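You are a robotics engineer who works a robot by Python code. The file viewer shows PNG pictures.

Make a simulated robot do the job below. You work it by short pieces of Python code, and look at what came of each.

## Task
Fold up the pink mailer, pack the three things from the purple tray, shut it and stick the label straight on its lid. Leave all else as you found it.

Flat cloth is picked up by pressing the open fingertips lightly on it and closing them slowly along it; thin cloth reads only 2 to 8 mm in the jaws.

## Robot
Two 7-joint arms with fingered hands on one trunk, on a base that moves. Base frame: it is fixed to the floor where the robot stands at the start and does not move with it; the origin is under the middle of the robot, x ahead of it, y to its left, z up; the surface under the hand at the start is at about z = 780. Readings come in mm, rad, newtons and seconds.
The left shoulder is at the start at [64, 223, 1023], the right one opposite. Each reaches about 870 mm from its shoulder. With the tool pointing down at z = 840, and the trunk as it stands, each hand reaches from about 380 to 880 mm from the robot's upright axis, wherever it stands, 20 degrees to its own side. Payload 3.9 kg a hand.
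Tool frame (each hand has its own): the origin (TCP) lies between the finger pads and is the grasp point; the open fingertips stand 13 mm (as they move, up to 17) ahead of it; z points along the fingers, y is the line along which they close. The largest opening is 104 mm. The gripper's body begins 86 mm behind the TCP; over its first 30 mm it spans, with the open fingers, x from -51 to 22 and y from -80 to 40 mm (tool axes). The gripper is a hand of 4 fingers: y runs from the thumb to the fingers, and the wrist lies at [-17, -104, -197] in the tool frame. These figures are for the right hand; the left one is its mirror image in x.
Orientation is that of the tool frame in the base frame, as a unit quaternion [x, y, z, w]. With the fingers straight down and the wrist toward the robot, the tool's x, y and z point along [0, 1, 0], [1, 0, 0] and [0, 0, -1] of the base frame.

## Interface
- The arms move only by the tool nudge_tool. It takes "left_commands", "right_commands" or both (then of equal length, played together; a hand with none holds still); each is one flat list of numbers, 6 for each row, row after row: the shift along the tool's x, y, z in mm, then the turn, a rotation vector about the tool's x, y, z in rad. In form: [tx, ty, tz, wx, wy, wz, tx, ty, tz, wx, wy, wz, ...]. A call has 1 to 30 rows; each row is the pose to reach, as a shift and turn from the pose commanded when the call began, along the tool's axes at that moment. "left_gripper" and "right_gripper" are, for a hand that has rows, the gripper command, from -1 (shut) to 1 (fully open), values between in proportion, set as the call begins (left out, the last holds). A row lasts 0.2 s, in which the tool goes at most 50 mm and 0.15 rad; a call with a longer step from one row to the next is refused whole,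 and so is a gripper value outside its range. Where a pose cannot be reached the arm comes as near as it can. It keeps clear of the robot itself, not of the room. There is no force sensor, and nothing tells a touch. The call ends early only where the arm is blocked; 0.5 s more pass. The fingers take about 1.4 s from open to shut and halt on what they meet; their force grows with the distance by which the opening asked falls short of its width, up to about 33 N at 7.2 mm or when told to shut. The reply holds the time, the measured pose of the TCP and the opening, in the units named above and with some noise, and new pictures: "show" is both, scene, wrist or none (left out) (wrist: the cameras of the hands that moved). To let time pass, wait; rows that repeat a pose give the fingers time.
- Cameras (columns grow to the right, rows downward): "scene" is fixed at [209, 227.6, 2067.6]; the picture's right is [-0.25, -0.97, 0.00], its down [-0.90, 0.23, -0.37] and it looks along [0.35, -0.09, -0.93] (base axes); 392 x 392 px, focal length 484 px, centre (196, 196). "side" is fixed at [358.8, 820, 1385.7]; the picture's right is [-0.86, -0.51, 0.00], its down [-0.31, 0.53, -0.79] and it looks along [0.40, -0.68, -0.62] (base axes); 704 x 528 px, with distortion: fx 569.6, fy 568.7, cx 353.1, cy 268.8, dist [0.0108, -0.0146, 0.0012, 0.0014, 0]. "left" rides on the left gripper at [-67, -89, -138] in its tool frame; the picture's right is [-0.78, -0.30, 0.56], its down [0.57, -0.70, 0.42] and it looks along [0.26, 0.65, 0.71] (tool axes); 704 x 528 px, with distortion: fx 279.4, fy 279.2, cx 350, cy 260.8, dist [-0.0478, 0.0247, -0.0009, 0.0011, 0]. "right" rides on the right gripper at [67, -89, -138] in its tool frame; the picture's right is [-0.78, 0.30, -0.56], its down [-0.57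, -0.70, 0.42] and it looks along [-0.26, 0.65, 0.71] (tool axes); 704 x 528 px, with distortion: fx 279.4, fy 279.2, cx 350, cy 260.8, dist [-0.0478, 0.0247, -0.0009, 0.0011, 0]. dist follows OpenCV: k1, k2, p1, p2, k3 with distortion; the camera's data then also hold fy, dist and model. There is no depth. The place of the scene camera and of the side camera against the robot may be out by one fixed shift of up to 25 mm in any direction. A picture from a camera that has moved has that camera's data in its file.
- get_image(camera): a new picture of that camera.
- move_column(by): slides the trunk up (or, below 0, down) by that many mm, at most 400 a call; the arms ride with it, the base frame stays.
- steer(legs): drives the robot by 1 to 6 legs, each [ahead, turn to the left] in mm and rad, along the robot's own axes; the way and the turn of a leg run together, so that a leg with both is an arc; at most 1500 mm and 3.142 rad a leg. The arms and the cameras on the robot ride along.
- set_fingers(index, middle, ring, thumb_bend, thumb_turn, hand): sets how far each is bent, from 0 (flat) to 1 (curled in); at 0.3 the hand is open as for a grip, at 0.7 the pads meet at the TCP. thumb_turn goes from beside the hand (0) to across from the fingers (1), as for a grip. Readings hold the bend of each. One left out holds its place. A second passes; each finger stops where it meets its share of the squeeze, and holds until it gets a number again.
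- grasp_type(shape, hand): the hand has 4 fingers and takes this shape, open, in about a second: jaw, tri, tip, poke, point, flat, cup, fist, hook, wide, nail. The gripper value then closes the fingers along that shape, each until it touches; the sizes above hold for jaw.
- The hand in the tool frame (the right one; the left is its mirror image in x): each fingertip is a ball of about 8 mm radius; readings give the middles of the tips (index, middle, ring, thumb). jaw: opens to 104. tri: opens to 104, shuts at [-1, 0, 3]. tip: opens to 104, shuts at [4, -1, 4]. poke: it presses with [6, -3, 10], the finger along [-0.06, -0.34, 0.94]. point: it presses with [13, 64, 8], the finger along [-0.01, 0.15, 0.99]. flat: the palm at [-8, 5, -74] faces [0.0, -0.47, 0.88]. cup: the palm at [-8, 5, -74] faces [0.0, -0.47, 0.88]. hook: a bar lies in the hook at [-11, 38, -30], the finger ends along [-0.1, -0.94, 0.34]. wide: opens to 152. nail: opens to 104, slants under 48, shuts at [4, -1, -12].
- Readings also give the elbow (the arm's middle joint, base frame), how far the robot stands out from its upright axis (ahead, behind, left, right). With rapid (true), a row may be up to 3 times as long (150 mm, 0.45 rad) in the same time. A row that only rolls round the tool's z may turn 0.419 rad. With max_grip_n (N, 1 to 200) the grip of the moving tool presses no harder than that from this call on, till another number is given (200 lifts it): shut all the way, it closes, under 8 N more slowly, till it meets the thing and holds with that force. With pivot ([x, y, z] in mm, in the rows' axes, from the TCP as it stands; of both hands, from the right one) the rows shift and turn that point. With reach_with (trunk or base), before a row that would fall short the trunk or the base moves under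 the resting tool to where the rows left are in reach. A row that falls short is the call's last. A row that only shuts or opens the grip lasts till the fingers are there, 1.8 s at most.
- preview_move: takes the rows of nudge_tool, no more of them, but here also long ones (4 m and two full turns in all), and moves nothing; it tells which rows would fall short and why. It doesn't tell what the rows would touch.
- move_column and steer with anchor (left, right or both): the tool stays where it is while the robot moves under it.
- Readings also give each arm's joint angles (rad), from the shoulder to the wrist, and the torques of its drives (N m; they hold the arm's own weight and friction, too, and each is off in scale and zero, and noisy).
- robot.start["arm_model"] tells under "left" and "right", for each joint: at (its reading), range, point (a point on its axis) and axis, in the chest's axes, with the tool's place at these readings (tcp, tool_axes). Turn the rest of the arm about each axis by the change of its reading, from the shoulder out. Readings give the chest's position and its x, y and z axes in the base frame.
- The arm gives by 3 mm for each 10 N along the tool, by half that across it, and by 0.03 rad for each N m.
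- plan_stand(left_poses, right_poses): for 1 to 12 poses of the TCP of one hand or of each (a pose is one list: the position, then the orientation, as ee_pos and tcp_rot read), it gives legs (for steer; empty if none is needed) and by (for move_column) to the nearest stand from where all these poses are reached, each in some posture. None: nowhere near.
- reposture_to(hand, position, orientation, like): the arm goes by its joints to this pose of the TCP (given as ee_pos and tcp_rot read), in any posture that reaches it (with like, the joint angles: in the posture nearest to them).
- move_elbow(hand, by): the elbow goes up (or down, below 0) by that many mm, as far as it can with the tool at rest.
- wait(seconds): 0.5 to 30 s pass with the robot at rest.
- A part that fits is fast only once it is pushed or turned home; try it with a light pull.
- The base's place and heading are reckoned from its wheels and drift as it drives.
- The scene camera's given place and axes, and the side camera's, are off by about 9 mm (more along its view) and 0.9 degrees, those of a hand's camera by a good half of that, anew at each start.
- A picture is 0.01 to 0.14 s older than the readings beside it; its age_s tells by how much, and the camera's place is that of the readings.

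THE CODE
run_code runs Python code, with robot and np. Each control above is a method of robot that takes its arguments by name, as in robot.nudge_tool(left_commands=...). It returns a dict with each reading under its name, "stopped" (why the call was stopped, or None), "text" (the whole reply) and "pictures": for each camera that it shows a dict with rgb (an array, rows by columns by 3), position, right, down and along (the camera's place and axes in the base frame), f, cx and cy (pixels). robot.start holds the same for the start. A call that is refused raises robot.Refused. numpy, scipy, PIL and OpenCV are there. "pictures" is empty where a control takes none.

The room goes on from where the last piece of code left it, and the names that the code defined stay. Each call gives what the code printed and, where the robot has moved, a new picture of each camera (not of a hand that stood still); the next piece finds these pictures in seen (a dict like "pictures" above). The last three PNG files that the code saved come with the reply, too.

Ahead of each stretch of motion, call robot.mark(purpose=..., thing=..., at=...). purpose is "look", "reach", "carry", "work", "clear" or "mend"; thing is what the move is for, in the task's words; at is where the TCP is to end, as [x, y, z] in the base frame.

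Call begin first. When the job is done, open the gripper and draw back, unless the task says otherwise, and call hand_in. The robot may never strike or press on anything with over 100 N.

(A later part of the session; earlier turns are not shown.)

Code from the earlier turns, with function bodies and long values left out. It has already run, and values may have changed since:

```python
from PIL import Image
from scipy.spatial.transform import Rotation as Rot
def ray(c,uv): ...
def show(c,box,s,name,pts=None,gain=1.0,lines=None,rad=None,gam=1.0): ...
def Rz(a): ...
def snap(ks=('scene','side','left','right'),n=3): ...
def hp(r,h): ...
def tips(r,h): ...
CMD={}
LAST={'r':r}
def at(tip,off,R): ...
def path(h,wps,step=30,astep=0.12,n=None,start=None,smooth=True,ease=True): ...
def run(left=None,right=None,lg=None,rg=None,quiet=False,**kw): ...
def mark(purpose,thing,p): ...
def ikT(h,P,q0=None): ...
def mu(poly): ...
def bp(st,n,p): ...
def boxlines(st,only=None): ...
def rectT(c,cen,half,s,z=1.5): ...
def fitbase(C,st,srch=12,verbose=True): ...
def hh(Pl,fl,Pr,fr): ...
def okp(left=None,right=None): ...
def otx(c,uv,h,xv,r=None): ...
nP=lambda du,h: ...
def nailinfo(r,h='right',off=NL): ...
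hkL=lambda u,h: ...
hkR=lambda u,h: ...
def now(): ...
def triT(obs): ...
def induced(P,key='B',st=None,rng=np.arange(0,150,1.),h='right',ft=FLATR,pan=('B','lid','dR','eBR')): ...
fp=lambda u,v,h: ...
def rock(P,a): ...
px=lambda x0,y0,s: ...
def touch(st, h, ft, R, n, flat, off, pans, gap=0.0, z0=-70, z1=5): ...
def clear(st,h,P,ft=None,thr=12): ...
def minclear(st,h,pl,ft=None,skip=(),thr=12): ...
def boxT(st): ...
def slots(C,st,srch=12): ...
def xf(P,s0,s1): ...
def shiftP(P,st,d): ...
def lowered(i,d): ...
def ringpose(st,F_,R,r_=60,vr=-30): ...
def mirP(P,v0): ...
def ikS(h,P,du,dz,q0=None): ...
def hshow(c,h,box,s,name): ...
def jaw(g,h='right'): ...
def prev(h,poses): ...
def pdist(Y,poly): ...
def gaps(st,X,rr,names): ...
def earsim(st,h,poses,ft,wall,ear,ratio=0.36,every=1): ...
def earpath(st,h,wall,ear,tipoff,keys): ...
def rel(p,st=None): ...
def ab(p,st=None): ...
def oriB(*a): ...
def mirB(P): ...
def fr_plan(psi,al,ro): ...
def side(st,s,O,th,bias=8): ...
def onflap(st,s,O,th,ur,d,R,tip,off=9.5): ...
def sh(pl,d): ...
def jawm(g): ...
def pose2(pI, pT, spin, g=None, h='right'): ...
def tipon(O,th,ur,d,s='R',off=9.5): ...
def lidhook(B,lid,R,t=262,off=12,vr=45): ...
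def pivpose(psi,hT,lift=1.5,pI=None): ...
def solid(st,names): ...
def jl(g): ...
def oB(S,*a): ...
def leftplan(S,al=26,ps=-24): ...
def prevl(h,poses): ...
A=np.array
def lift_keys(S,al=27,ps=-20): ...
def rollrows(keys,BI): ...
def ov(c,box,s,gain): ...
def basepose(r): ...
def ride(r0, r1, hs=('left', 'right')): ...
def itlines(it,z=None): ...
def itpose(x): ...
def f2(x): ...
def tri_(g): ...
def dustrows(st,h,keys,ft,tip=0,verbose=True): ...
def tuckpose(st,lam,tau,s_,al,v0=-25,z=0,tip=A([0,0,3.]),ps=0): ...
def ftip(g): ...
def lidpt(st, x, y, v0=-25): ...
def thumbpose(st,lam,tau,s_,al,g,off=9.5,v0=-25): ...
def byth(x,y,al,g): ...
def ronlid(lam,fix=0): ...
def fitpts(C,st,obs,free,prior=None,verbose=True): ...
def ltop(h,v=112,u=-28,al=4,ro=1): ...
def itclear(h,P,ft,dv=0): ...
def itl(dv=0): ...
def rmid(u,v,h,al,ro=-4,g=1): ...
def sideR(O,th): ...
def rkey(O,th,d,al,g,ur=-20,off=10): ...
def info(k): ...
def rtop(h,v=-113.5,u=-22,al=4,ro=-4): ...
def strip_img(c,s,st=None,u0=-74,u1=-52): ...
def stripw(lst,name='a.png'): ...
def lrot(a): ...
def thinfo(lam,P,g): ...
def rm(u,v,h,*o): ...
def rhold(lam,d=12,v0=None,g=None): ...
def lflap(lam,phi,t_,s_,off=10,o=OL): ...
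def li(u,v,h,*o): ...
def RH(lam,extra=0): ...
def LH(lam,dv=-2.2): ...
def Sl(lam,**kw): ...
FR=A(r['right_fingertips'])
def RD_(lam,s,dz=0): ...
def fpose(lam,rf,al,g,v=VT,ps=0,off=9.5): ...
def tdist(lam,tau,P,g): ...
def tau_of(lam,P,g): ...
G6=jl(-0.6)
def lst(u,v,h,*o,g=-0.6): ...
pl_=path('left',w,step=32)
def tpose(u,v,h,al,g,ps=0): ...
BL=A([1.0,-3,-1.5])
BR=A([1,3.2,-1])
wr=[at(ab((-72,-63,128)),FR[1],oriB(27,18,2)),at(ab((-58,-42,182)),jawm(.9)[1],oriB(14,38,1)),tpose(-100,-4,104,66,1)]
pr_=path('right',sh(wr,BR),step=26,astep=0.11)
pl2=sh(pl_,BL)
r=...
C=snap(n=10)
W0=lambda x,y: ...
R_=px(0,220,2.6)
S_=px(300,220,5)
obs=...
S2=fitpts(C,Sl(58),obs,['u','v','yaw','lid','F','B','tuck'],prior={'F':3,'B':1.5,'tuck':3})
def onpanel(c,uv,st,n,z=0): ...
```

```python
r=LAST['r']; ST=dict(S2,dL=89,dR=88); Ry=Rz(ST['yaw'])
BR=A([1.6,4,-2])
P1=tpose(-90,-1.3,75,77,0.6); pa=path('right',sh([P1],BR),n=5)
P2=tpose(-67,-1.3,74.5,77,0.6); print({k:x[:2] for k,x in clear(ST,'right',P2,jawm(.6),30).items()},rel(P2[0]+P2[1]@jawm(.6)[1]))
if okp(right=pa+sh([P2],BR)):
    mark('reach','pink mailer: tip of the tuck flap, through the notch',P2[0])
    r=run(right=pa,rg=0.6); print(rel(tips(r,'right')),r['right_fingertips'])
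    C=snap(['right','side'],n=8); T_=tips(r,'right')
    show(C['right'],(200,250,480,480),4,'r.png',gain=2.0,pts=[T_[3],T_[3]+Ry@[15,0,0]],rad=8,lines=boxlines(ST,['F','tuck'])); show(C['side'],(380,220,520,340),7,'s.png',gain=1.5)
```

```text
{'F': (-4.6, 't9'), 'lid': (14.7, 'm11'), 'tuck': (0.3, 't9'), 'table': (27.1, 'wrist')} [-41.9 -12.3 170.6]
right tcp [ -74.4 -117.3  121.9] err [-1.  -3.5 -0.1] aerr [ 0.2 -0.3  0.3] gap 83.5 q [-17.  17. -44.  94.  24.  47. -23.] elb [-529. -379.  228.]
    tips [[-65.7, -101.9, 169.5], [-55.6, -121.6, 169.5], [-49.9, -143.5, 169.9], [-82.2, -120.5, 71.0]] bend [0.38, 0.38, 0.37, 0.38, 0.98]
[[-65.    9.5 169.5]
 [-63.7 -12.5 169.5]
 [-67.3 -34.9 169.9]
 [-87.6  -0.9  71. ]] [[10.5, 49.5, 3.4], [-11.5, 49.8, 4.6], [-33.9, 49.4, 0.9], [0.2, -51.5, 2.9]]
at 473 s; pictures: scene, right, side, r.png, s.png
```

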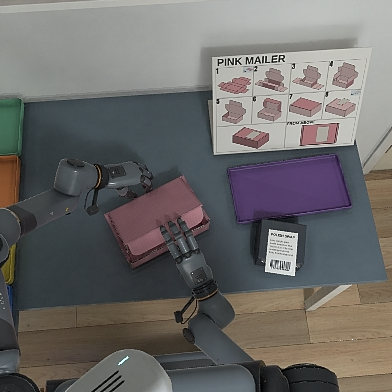

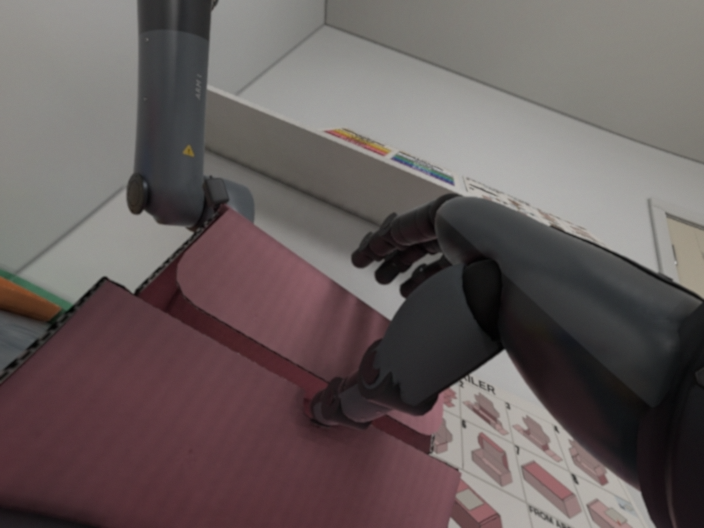

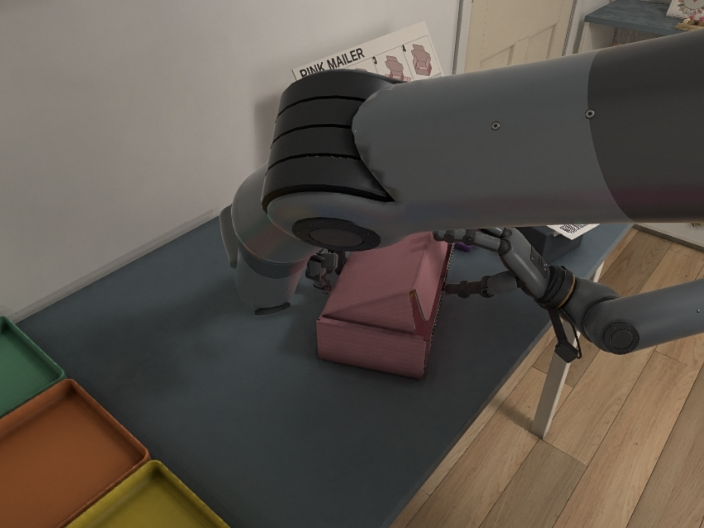

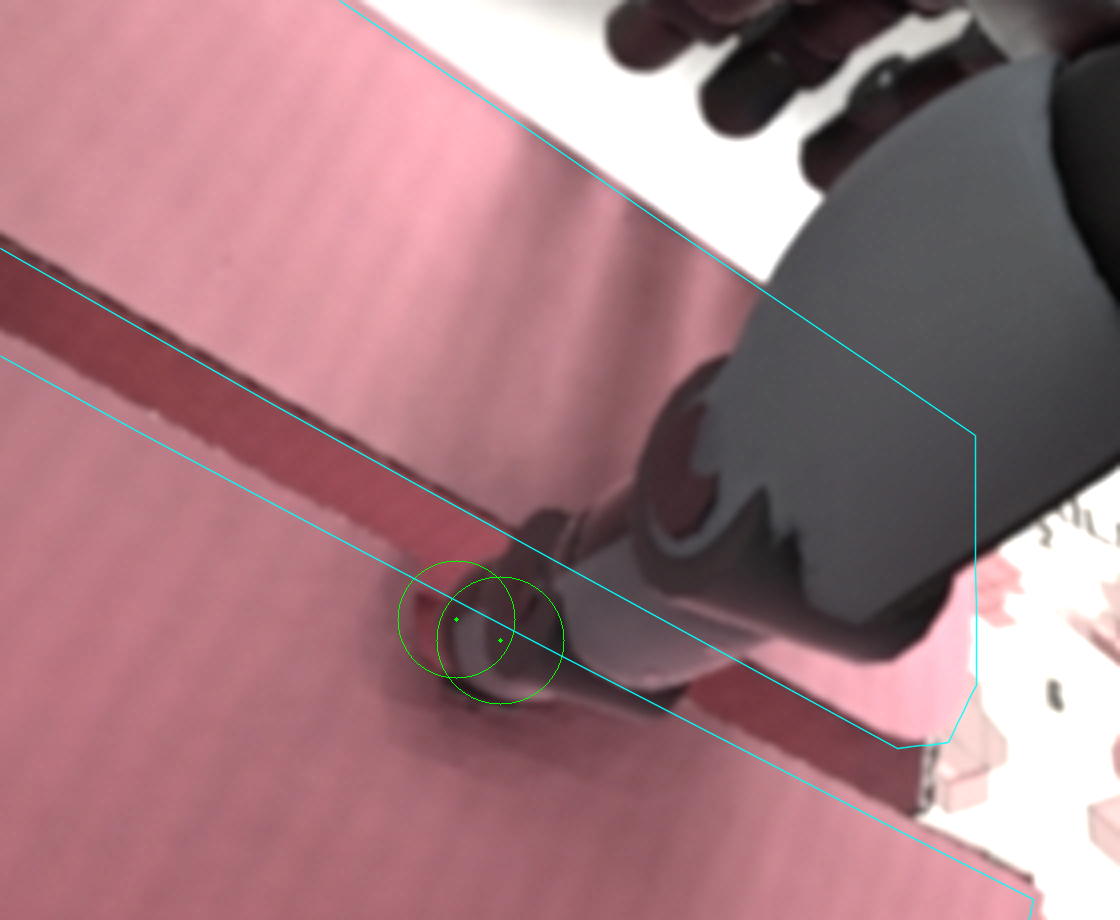

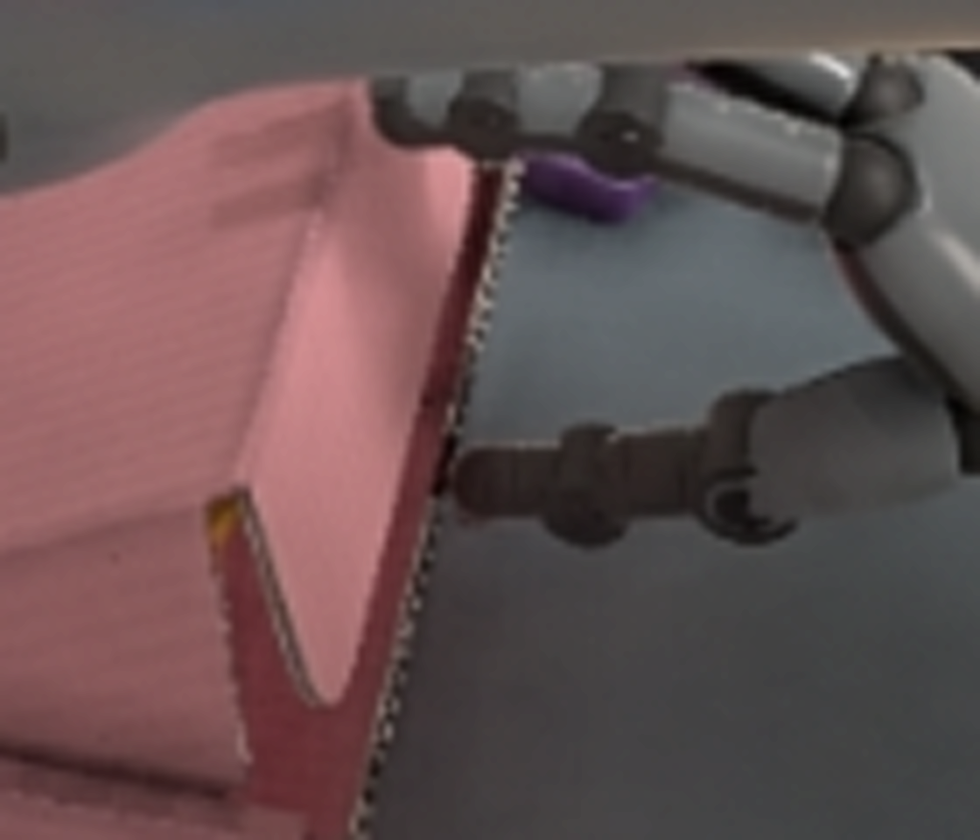

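```python
P0=CMD['right']; pa=path('right',[(P0[0]+Ry@[3,0,5.3],P0[1]),(P0[0]+Ry@[21.5,0,5.6],P0[1])],n=6)
r=run(right=pa); print(rel(tips(r,'right')),r['right_fingertips'],rel(tips(r,'left'))[0])
C=snap(['right','side'],n=8); T_=tips(r,'right')
show(C['right'],(200,220,480,480),4,'r.png',gain=2.0,lines=boxlines(ST,['F','tuck'])); show(C['side'],(380,220,520,340),7,'s.png',gain=1.5)
```

```text
right tcp [ -55.5 -107.4  128.2] err [-1.9 -2.3  0.6] aerr [ 0.2 -0.3  0.3] gap 83.5 q [-14.  15. -43.  93.  24.  45. -24.] elb [-514. -370.  222.]
    tips [[-46.8, -92.1, 175.8], [-36.8, -111.7, 175.8], [-31.0, -133.7, 176.2], [-63.4, -110.7, 77.3]] bend [0.38, 0.38, 0.37, 0.38, 0.98]
[[-43.8  10.9 175.8]
 [-42.5 -11.1 175.8]
 [-46.1 -33.5 176.2]
 [-66.4   0.6  77.3]] [[10.5, 49.5, 3.4], [-11.5, 49.8, 4.6], [-33.9, 49.4, 0.9], [0.2, -51.5, 2.9]] [ 84.4 -12.3  61.9]
at 475 s; pictures: scene, right, side, r.png, s.png
```

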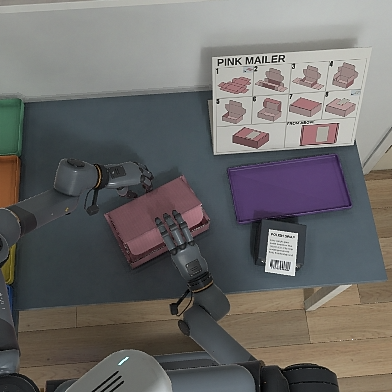

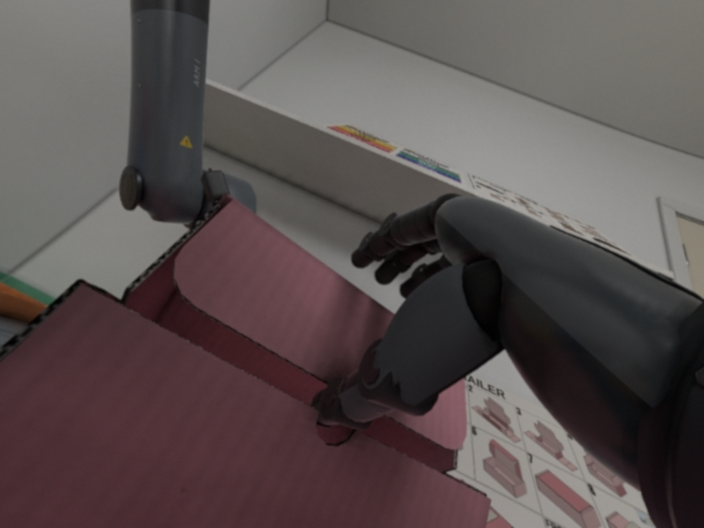

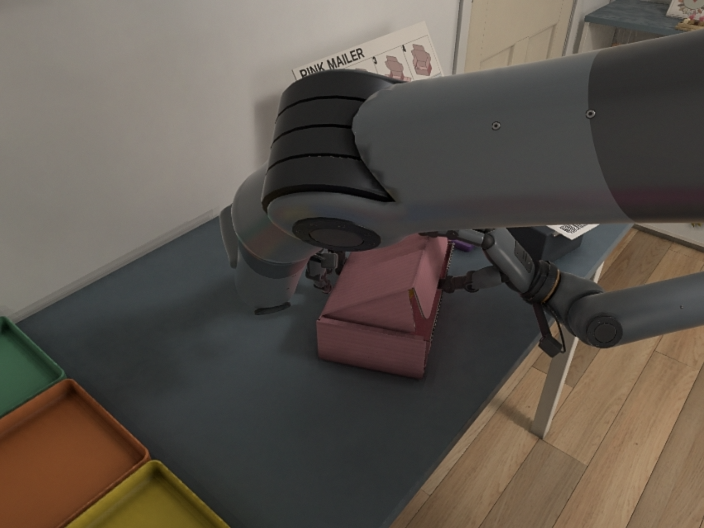

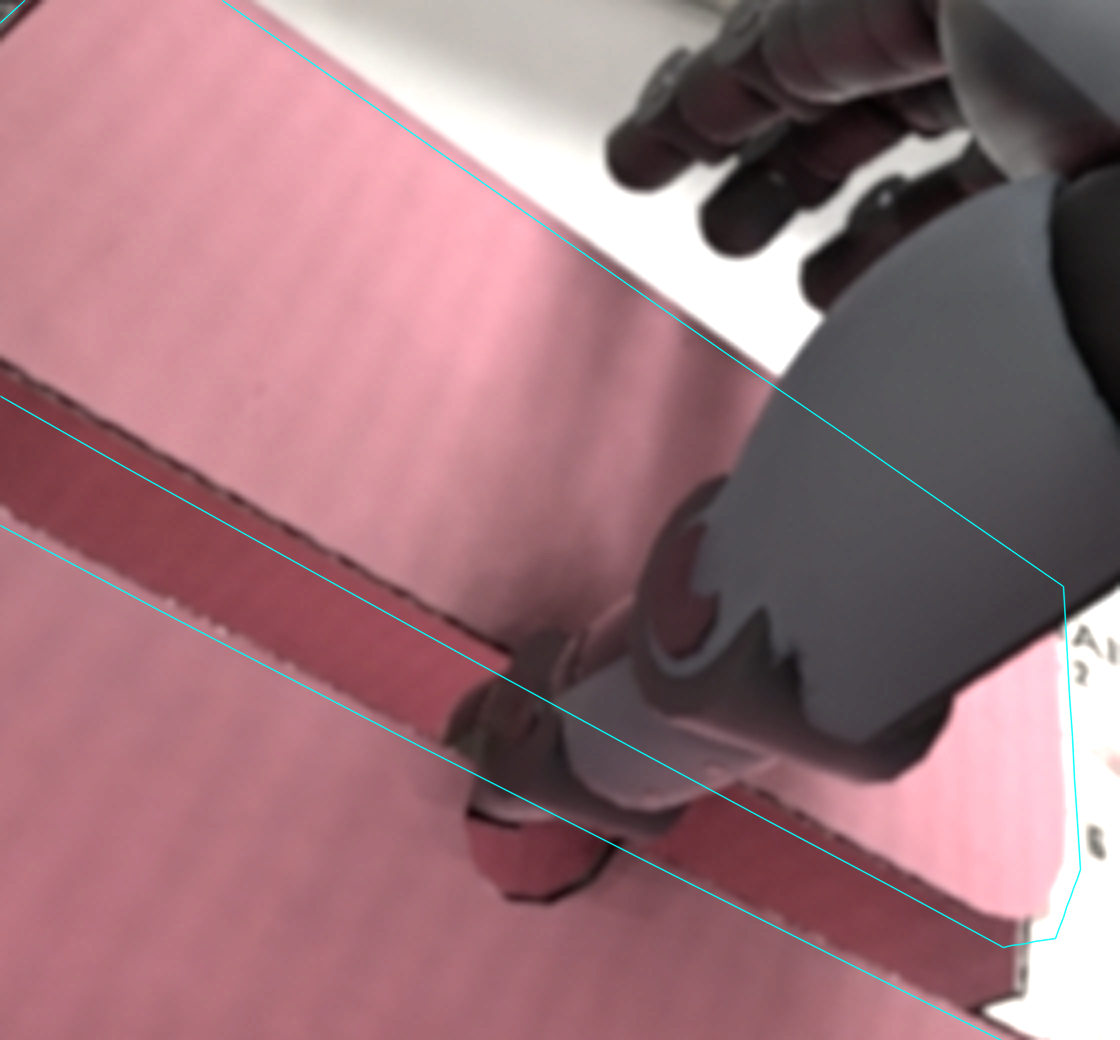

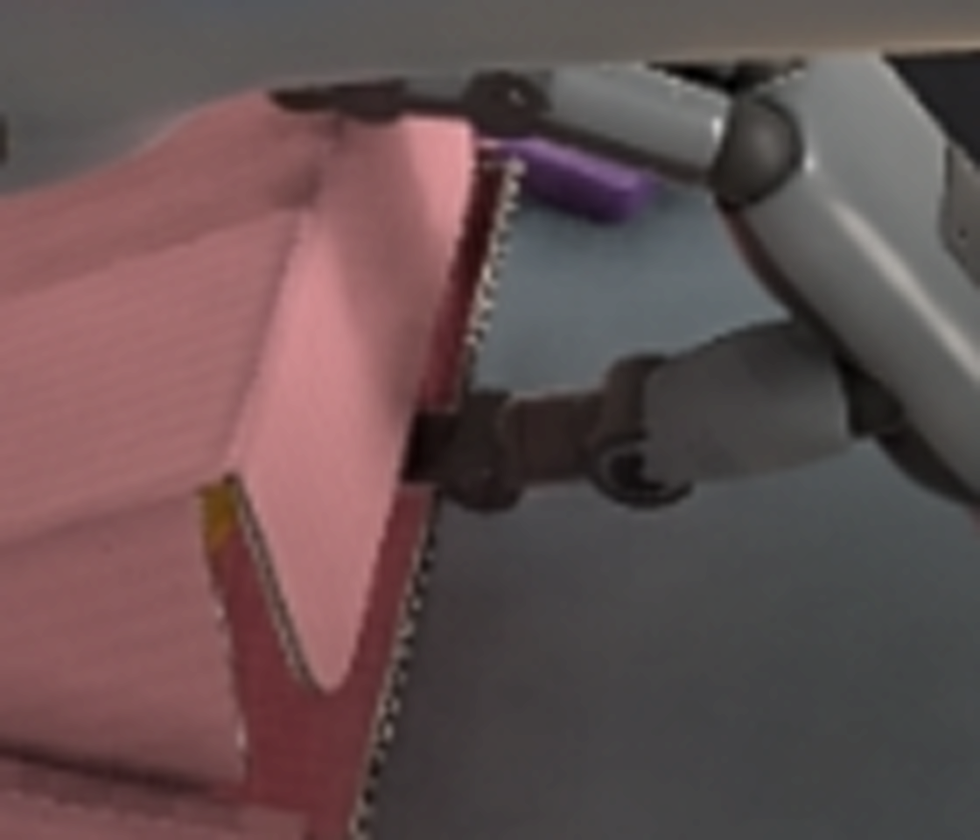

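```python
P0=CMD['right']; pa=path('right',[(P0[0]+Ry@[3.5,0,2.5],P0[1])],n=2)
mark('work','pink mailer: take the tuck flap by tip and fold',pa[-1][0])
r=run(right=pa+[pa[-1]]*3,rg=-1,max_grip_n=14); print(rel(tips(r,'right')),r['right_fingertips'])
C=snap(['right','side'],n=6); T_=tips(r,'right')
show(C['right'],(200,200,480,480),3.6,'r.png',gain=2.0); show(C['side'],(380,220,520,340),7,'s.png',gain=1.5)
```

```text
right tcp [ -52.1 -107.   132.5] err [-1.6 -3.2  2.4] aerr [ 0.1 -0.2  0.1] gap 57.5 q [-14.  15. -43.  94.  24.  44. -24.] elb [-516. -368.  219.]
    tips [[-45.3, -92.8, 167.8], [-36.7, -111.8, 168.6], [-30.7, -133.4, 166.1], [-56.0, -108.8, 98.0]] bend [0.48, 0.47, 0.49, 0.48, 1.0]
[[-42.7   9.7 167.8]
 [-42.5 -11.2 168.6]
 [-45.6 -33.4 166.1]
 [-58.9  -0.7  98. ]] [[10.3, 37.1, 3.8], [-10.6, 37.9, 3.8], [-32.8, 34.8, 1.3], [-0.1, -34.6, 3.4]]
at 477 s; pictures: scene, right, side, r.png, s.png
```

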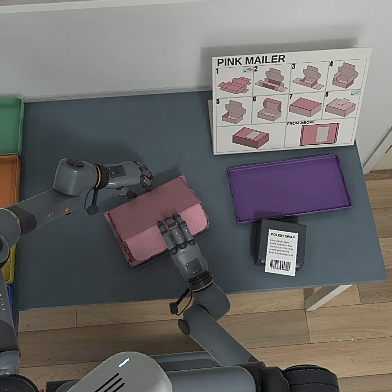

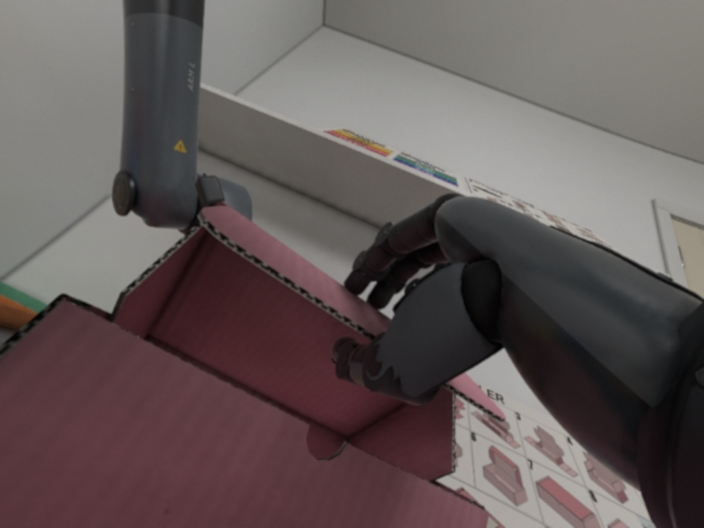

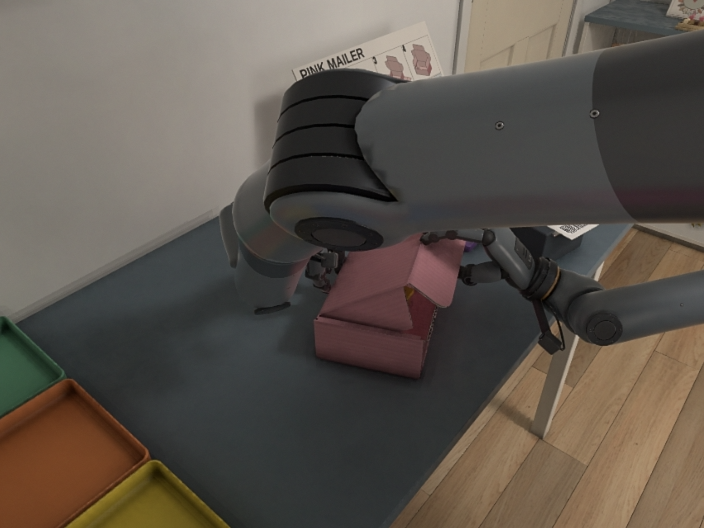

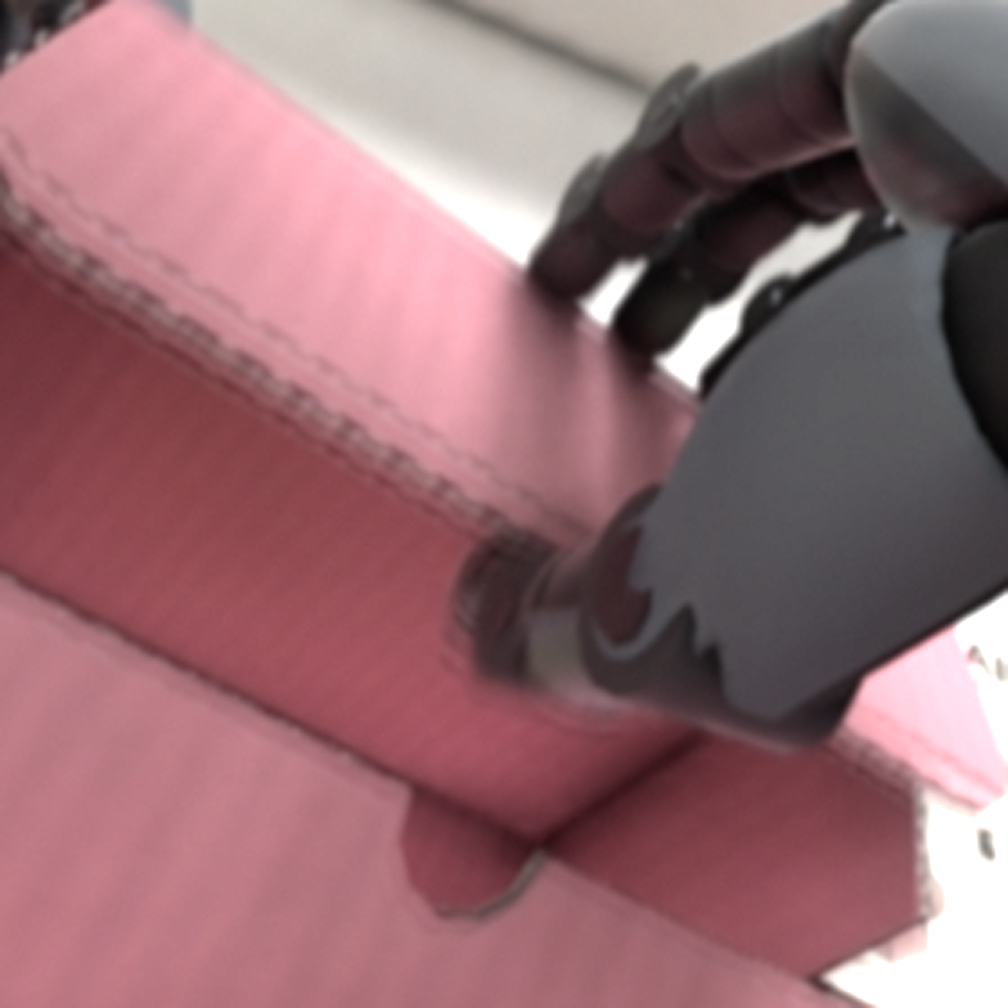

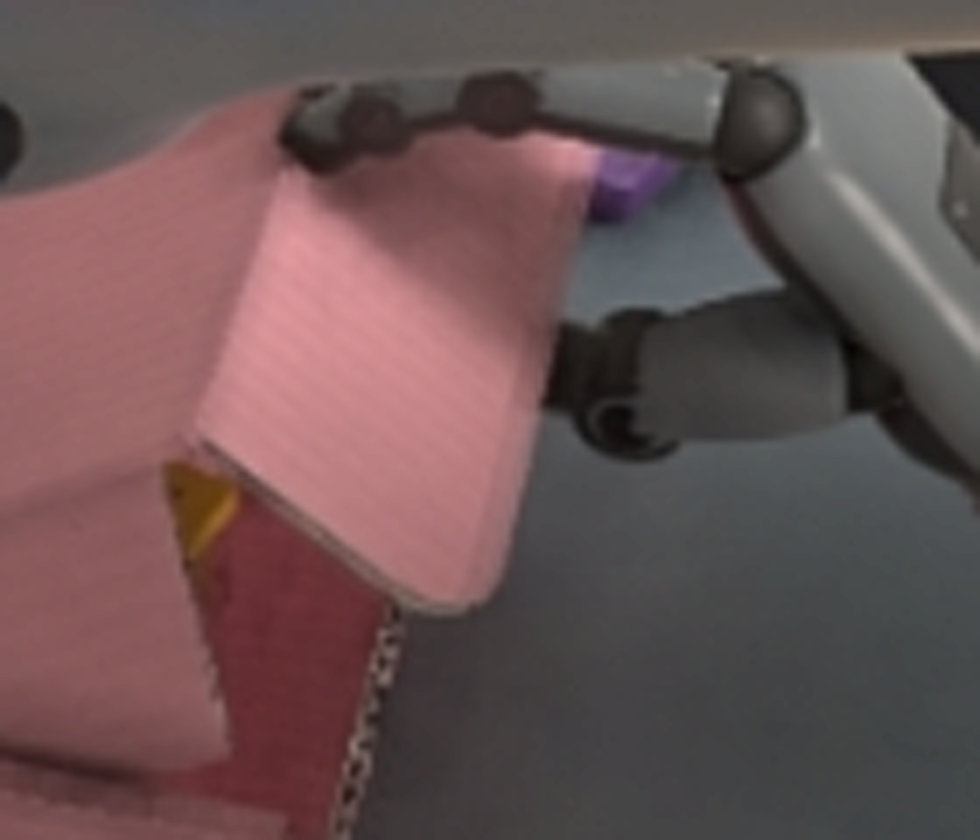

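```python
C=snap(n=8)
show(C['right'],(30,180,530,528),2.3,'r.png',gain=2.0); show(C['side'],(300,220,520,390),5,'s.png',gain=1.5); show(C['left'],(250,0,704,528),1.7,'l.png',gain=1.5)
print(robot.get_image(camera='right').keys())
```

```text
dict_keys(['stopped', 'text', 'taken', 'pictures'])
at 477 s; pictures: r.png, s.png, l.png
```

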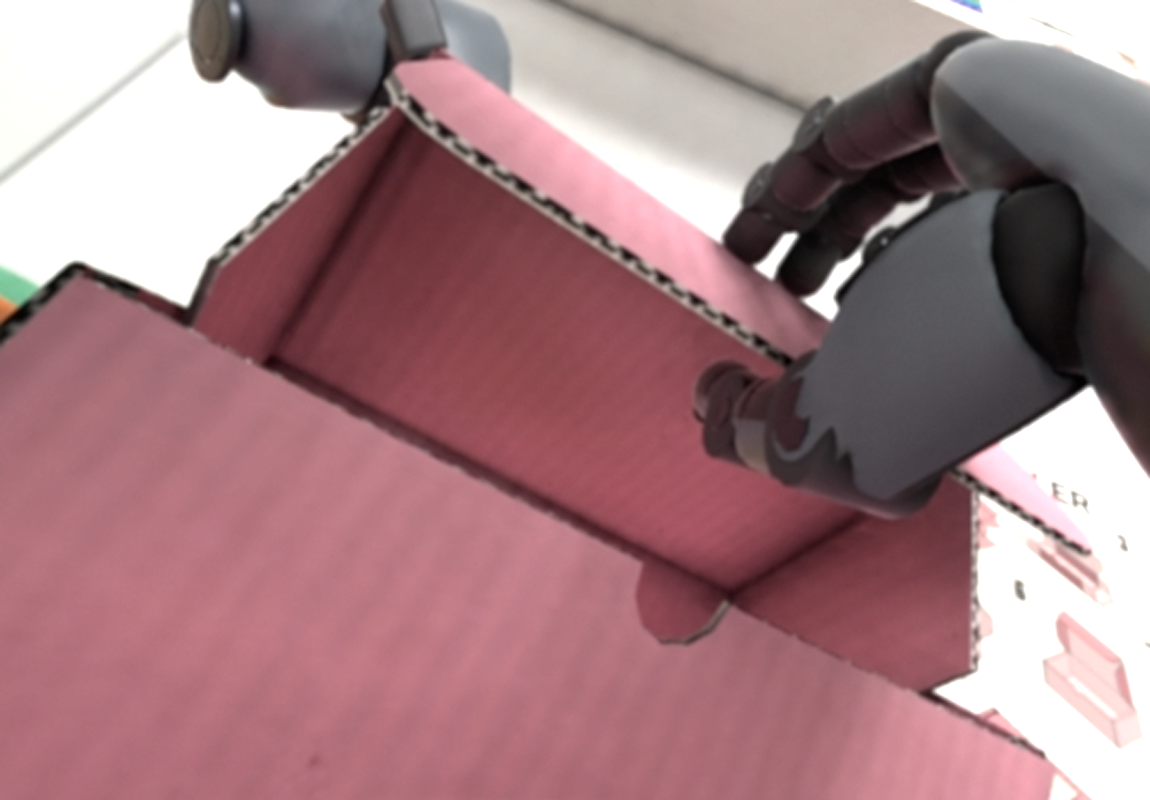

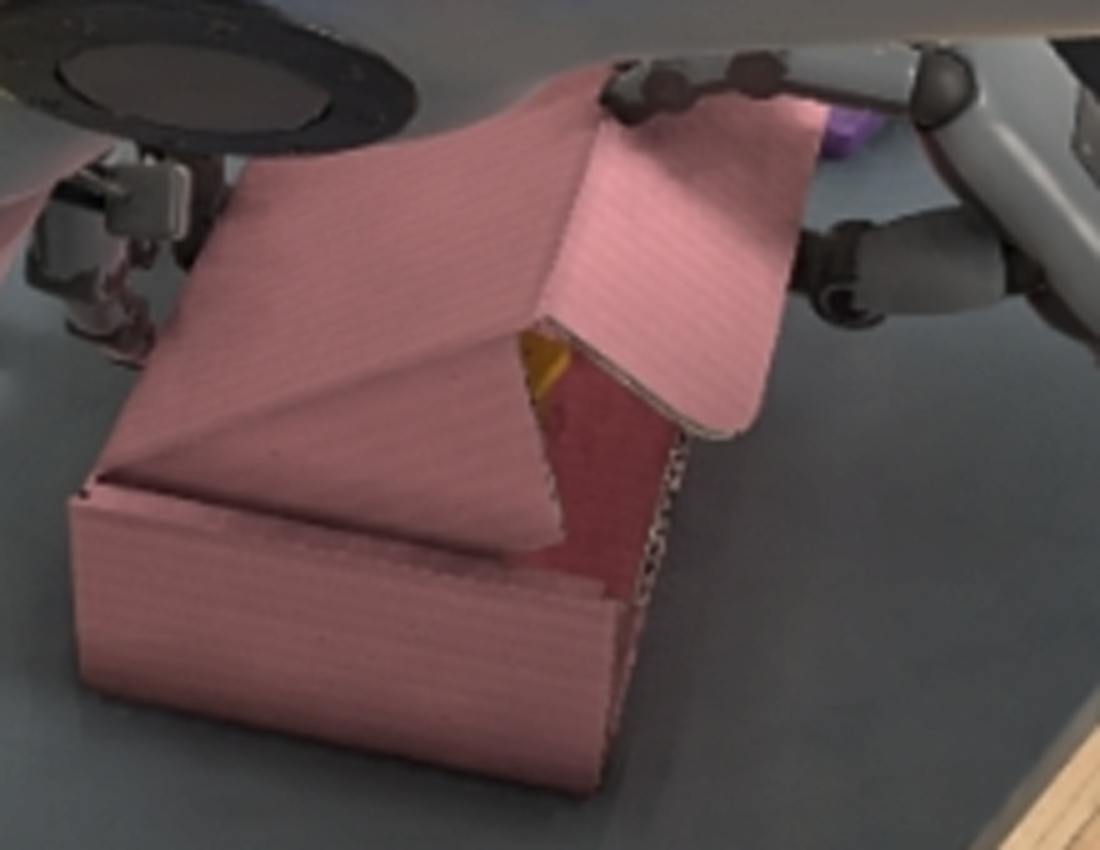

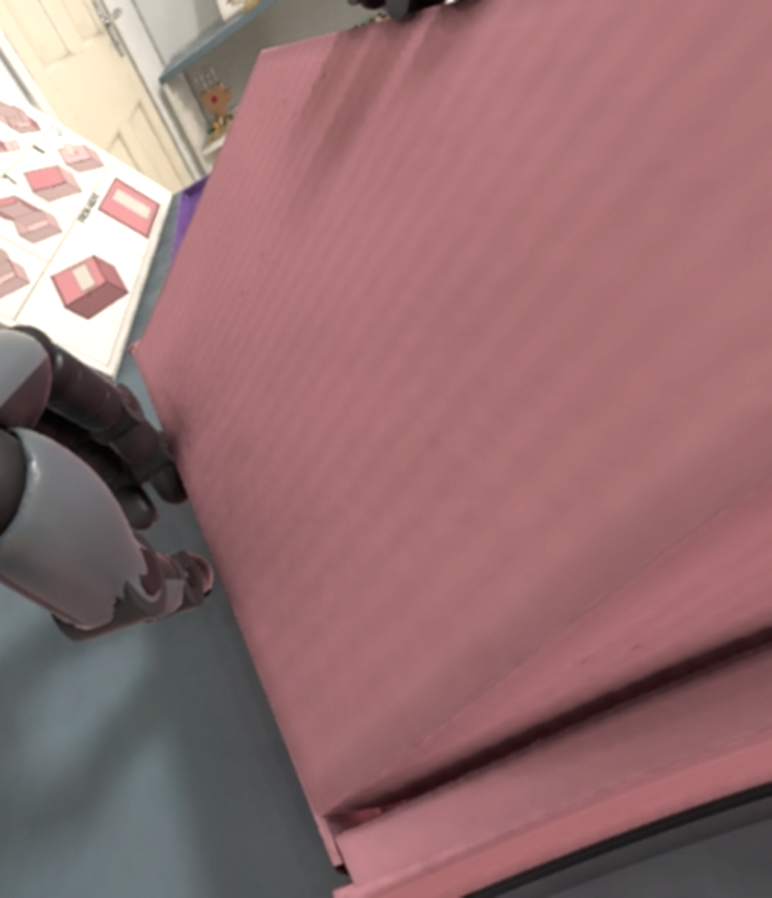

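```python
S_=px(300,220,5); R_=px(30,180,2.3); L_=px(250,0,1.7)
obs=[('side','lid',(292,107,-1.5),S_(535,318)),('side','oL',(76,192,-1.5),S_(70,497)),('side','oL',(-76,192,-1.5),S_(615,602)),('side','oL',(-76,118,-1.5),S_(597,795)),('side','oL',(76,118,-1.5),S_(82,688)),('side','dL',(263,171.5),S_(563,540)),('side','tuck',(356,92),S_(740,432)),
('right','F',(-147,115),R_(80,270)),('right','F',(-147,-115),R_(1055,762)),('right','dL',(263,171.5),R_(213,260)),('right','dR',(263,-171.5),R_(973,672)),('right','tuck',(356,92),R_(392,85)),('right','tuck',(356,-92),R_(1088,550)),
('left','lid',(292,-107,-1.5),L_(262,50)),('left','oR',(76,-192),L_(133,348)),('left','oL',(76,192),L_(335,893))]
S2=fitpts(C,Sl(52,tuck=70),obs,['u','v','yaw','lid','F','B','tuck'],prior={'F':3,'B':1.5})
ST=dict(S2); Ry=Rz(ST['yaw']); LN=ST['lid']+ST['B']-90; Pm=hp(r,'right')
cr=bp(ST,'lid',(292,0)); crh=Pm[1].T@(cr-Pm[0]); print(LN,'crease',rel(cr),'in hand',crh.round(1),rel(tips(r,'right')),rel(tips(r,'left'))[0])
PC=CMD['right']; boff=PC[0]+PC[1]@crh-cr; print(boff)
def RB(lam,rot,dv=0):
    R_=lrot(-rot)@PC[1]; return at(bp(Sl(lam),'lid',(292,0))+boff,crh,R_)
q=A(r['right_joint angles'])
for lam,rot in ((LN,0),(56,20),(62,40),(68,60),(73,78),(77,92)):
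    P=RB(lam,rot); tau=ST['tuck']-(lam-LN)-rot; q,e,ea,J,mg=ikT('right',P,q)
    print(round(lam),rot,'tau',round(tau),{k:v[:2] for k,v in clear(Sl(lam,tuck=tau),'right',(P[0]-boff,P[1]),jawm(0),16).items()},hh(CMD['left'],G6,P,jawm(0)),np.degrees(q).round(),round(mg))
```

```text
{'u': -0.2, 'v': -83.5, 'yaw': 22.8, 'lid': 56.6, 'F': 89.5, 'B': 88.8, 'tuck': 68.7} res [3.1 0.5 1.8 1.1 1.1 1.7 2.  8.1 4.6 2.8 4.  9.6 2.4 2.  1.1 1.5]
55.41042945603101 crease [-43.8   0.  155.3] in hand [ 1.4 25.1  7.8] [[-45.2   8.9 167.8]
 [-44.7 -12.  168.6]
 [-47.4 -34.2 166.1]
 [-61.3  -1.7  98. ]] [ 82.8 -11.2  62.9]
[ 1.7  3.3 -2.4]
55 0 tau 69 {'lid': (0.4, 'm11'), 'tuck': (0.1, 'm11')} (109, 'i0', 'm11') [-12.  17. -45.  94.  31.  45. -28.] 40
56 20 tau 48 {'lid': (0.1, 'm11'), 'tuck': (0.1, 'm11')} (106, 'i0', 'm11') [-26.   8. -35. 114.  35.   7. -42.] 30
62 40 tau 22 {'lid': (-0.1, 'm11'), 'tuck': (0.1, 'm11')} (109, 'i0', 'm11') [-30.  -1. -35. 118. -10. -19.  -4.] 22
68 60 tau -4 {'lid': (-1.2, 'm11'), 'tuck': (0.1, 'm11')} (107, 'i0', 'm5') [-13.  13. -41. 121. -15. -51.  22.] 23
73 78 tau -27 {'lid': (-3.7, 'm11'), 'tuck': (0.1, 'm11')} (93, 'i0', 'm5') [  3.  17. -43. 119.  -0. -76.  27.] 25
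77 92 tau -45 {'lid': (-6.2, 'm11'), 'tuck': (0.1, 'm11')} (86, 'i1', 'm5') [ 18.  24. -47. 115.  18. -88.  36.] 27
at 477 s; pictures: none, as the robot has not moved
```

```python
N=15; tt=np.arange(1,N+1)/N; tt=tt-0.3*np.sin(2*np.pi*tt)/(2*np.pi)
pr_=[RB(LN+(74-LN)*t**1.3,88*t) for t in tt]
print(max(np.linalg.norm(Rot.from_matrix(a[1].T@b[1]).as_rotvec()) for a,b in zip(pr_,pr_[1:])))
if okp(right=pr_):
    mark('mend','pink mailer: bend the tuck flap back',pr_[-1][0])
    r=run(right=pr_); print(rel(tips(r,'right')),r['right_fingertips'],rel(tips(r,'left'))[0])
    C=snap(n=4); S1=Sl(74,tuck=-38)
    show(C['side'],(300,200,520,390),5,'s.png',gain=1.5,lines=boxlines(S1,['lid','tuck']))
    a=show(C['left'],(0,0,704,528),1,None,gain=1.3); b=show(C['right'],(0,0,704,528),1,None,lines=boxlines(S1,['lid','tuck','F']),gain=1.4)
    Image.fromarray(np.hstack([a,b])).save('w.png')
```

```text
0.13288636410360544
right tcp [ -80.  -117.3  124.3] err [-1.8 -1.9  1.4] aerr [-0.  -0.2 -0.1] gap 15.8 q [  8.  12. -39. 116.   5. -89.  23.] elb [-399. -354.  223.]
    tips [[-73.6, -106.0, 118.4], [-65.7, -122.2, 119.5], [-46.7, -136.3, 120.7], [-86.7, -121.1, 125.3]] bend [0.7, 0.68, 0.59, 0.63, 1.0]
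[[-76.4   7.7 118.4]
 [-75.4 -10.3 119.5]
 [-63.3 -30.7 120.7]
 [-94.4  -1.2 125.3]] [[7.9, 11.2, 4.0], [-10.1, 11.9, 2.5], [-30.5, 23.5, -1.3], [-0.9, -7.8, 0.5]] [ 83.2 -11.1  62.8]
at 481 s; pictures: scene, right, side, s.png, w.png
```

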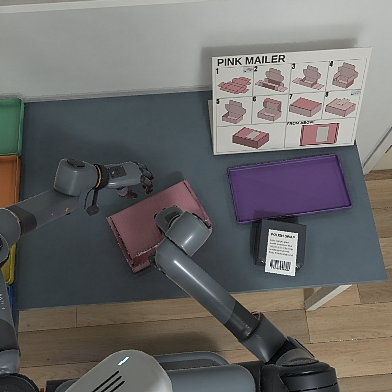

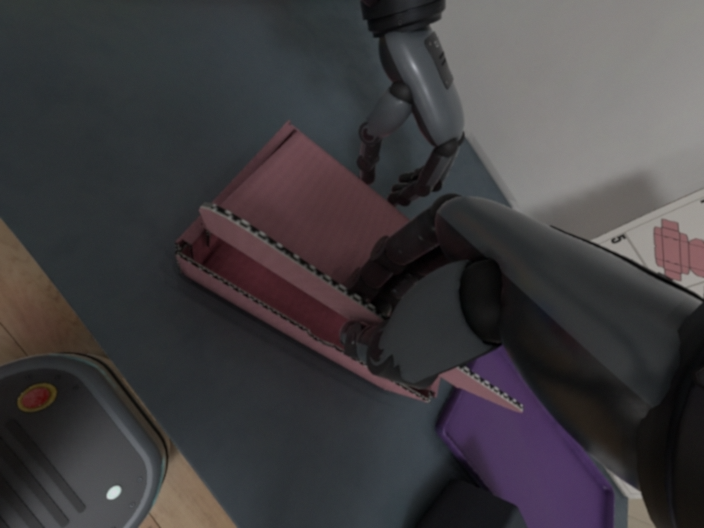

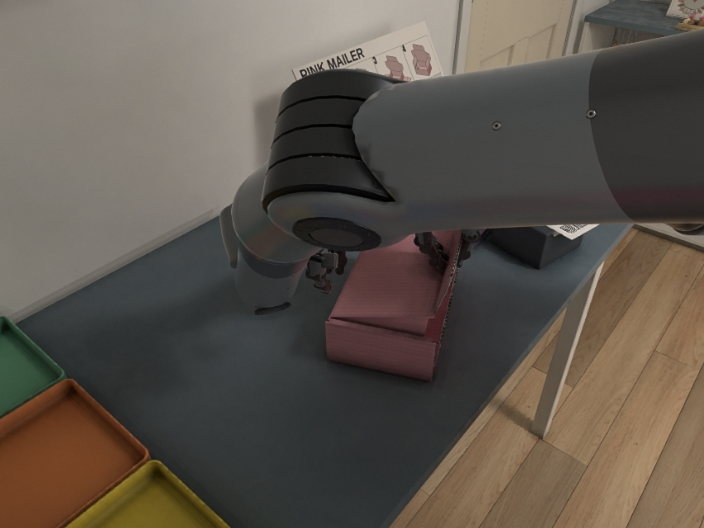

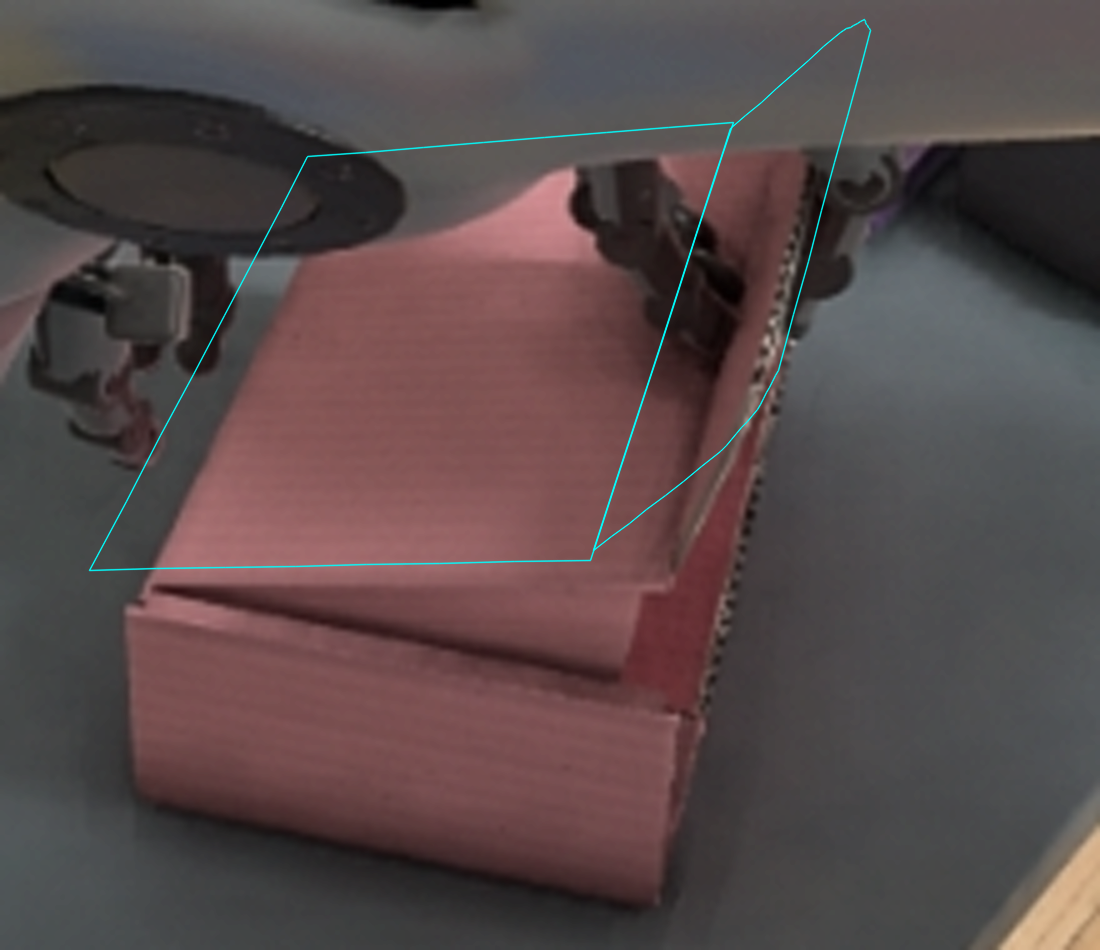

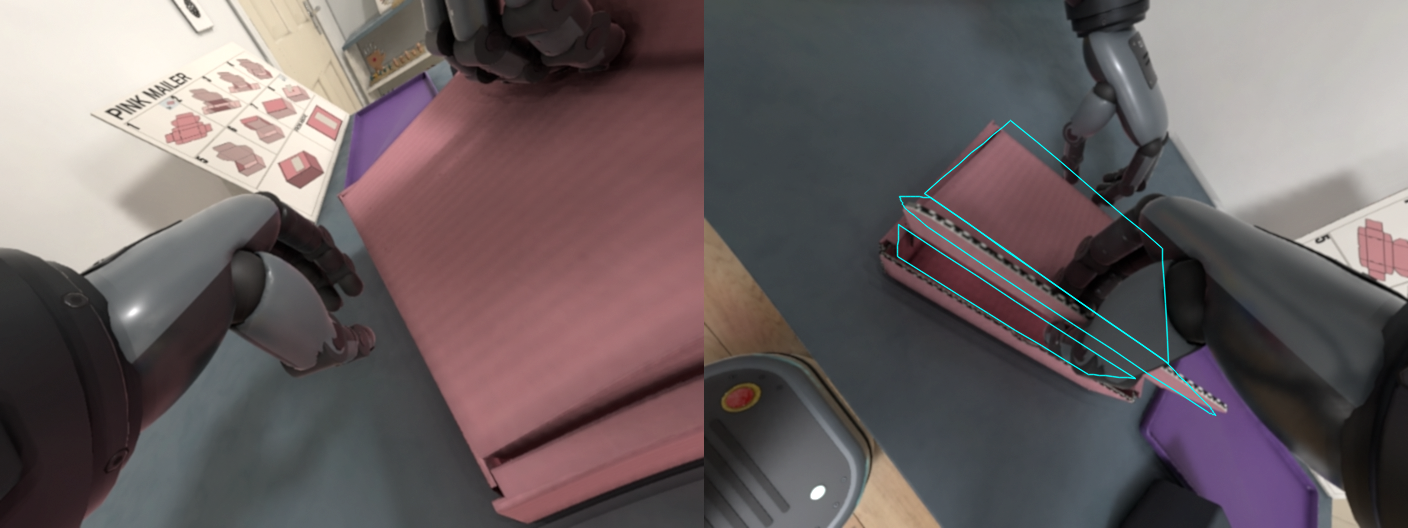

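```python
S_=px(300,200,5)
obs=[('side','lid',(292,107,-1.5),S_(668,585)),('side','oL',(76,192,-1.5),S_(125,605)),('side','oL',(-76,192,-1.5),S_(675,715)),('side','oL',(-76,118,-1.5),S_(657,903)),('side','oL',(76,118,-1.5),S_(137,795)),
('right','F',(-147,115),W0(178,255)),('right','F',(-147,-115),W0(433,400)),('right','oL',(76,192),W0(290,122)),('right','tuck',(356,92),W0(203,207)),('right','tuck',(356,-92),W0(523,409)),
('left','oR',(76,-192),W0(341,198)),('left','oL',(76,192),W0(494,507))]
S2=fitpts(C,Sl(76,tuck=-50),obs,['u','v','yaw','lid','F','B','tuck'],prior={'F':3,'B':1.5})
ST=dict(S2); Ry=Rz(ST['yaw']); LN=ST['lid']+ST['B']-90
print(LN,rel(bp(ST,'lid',(292,0))),rel(tips(r,'right')),rel(tips(r,'left'))[0],rel(CMD['right'][0]),np.degrees(Rot.from_matrix(oriB(0,0,0).T@CMD['right'][1]).as_rotvec()))
```

```text
{'u': -13.3, 'v': -90.9, 'yaw': 23.5, 'lid': 75.3, 'F': 85.9, 'B': 90.7, 'tuck': -62.2} res [ 1.3  1.   1.3  0.8  0.6  5.   4.9  1.1 16.7  0.5  3.3  0.2]
75.97979655952281 [-67.5   0.  108.1] [[-61.3  10.2 118.4]
 [-60.5  -7.9 119.5]
 [-48.7 -28.4 120.7]
 [-79.4   1.5 125.3]] [ 98.  -10.6  62.8] [-69.2   3.3 122.9] [11.   0.9  0.6]
at 481 s; pictures: none, as the robot has not moved
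```

```python
BR=A([1.7,3,-1.5])
keys=[(76,12,-10,-.55),(76,17,-8,-.25),(75,19,-4,0),(74,18,2,0),(72,17,9,0),(69,16,16,0),(66,15,23,0),(63,14,29,0),(61.5,13,33,0)]
p1=sh([fpose(l,rf,al,g,v=1,off=10.5) for l,rf,al,g in keys],BR)
keys2=[(61,14,35,.25),(60.5,15,36,.55),(60,15,37,.85),(60,15,37,1)]
p2=sh([fpose(l,rf,al,g,v=1,off=10.5) for l,rf,al,g in keys2],BR)
for (l,rf,al,g),P in zip(keys+keys2,p1+p2): print(l,rel(P[0]),tau_of(l,(P[0]-BR,P[1]),g))
P0=CMD['left']; pl_=path('left',[(P0[0]+Ry@[-13,4,0],P0[1])],n=6)
if okp(left=pl_,right=p1+p2):
    mark('mend','pink mailer: let the tuck flap down',p2[-1][0])
    r=run(left=pl_,right=p1,rg=0,quiet=True); print(rel(tips(r,'right')),r['right_finger_gap'])
    r=run(right=p2,rg=1); print(rel(tips(r,'right')),rel(tips(r,'left'))[0])
    C=snap(n=4); S1=Sl(60,tuck=50)
    show(C['side'],(300,200,520,390),5,'s.png',gain=1.5,lines=boxlines(S1,['lid','tuck']))
    a=show(C['left'],(0,0,704,528),1,None,gain=1.3); b=show(C['right'],(0,0,704,528),1,None,lines=boxlines(S1,['lid','tuck','F']),gain=1.4)
    Image.fromarray(np.hstack([a,b])).save('w.png')
```

```text
76 [-69.2   3.1 121.2] (np.float64(-62.0), 21, 21)
76 [-72.3   3.1 120.4] (np.float64(-52.0), 29, 26)
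75 [-76.6   3.1 120.6] (np.float64(-37.0), 39, 30)
74 [-77.2   3.1 119.4] (np.float64(-33.0), 35, 33)
72 [-76.6   3.1 119.7] (np.float64(-27.0), 32, 37)
69 [-74.4   3.1 122. ] (np.float64(-19.0), 28, 40)
66 [-71.3   3.1 124.4] (np.float64(-10.0), 26, 43)
63 [-67.6   3.1 127.4] (np.float64(-1.0), 25, 46)
61.5 [-65.6   3.1 128.6] (np.float64(6.0), 27, 46)
61 [-68.9   3.1 124.3] (np.float64(35.0), 55, 37)
60.5 [-73.3   3.1 119.6] None
60 [-78.4   3.1 115.2] None
60 [-81.5   3.1 112.9] None
[[-37.6  11.1 144.6]
 [-37.6  -9.7 144.2]
 [-40.3 -31.2 146.3]
 [-96.4   0.7 108.2]] 51.4
right tcp [ -89.8 -124.1  113.3] err [-0.4 -3.6  0.4] aerr [ 0.  -0.2  0.4] gap 103.8 q [-28.  11. -36. 113. -37. -12.  32.] elb [-584. -349.  241.]
    tips [[-50.0, -92.9, 147.1], [-40.7, -114.1, 146.2], [-31.7, -136.1, 150.2], [-133.8, -143.4, 75.4]] bend [0.3, 0.3, 0.3, 0.29, 0.98]
[[ -34.4   12.7  147.1]
 [ -34.3  -10.4  146.2]
 [ -34.9  -34.2  150.2]
 [-131.4   -0.3   75.4]] [82.9 -7.1 61. ]
at 485 s; pictures: scene, right, left, side, s.png, w.png
```

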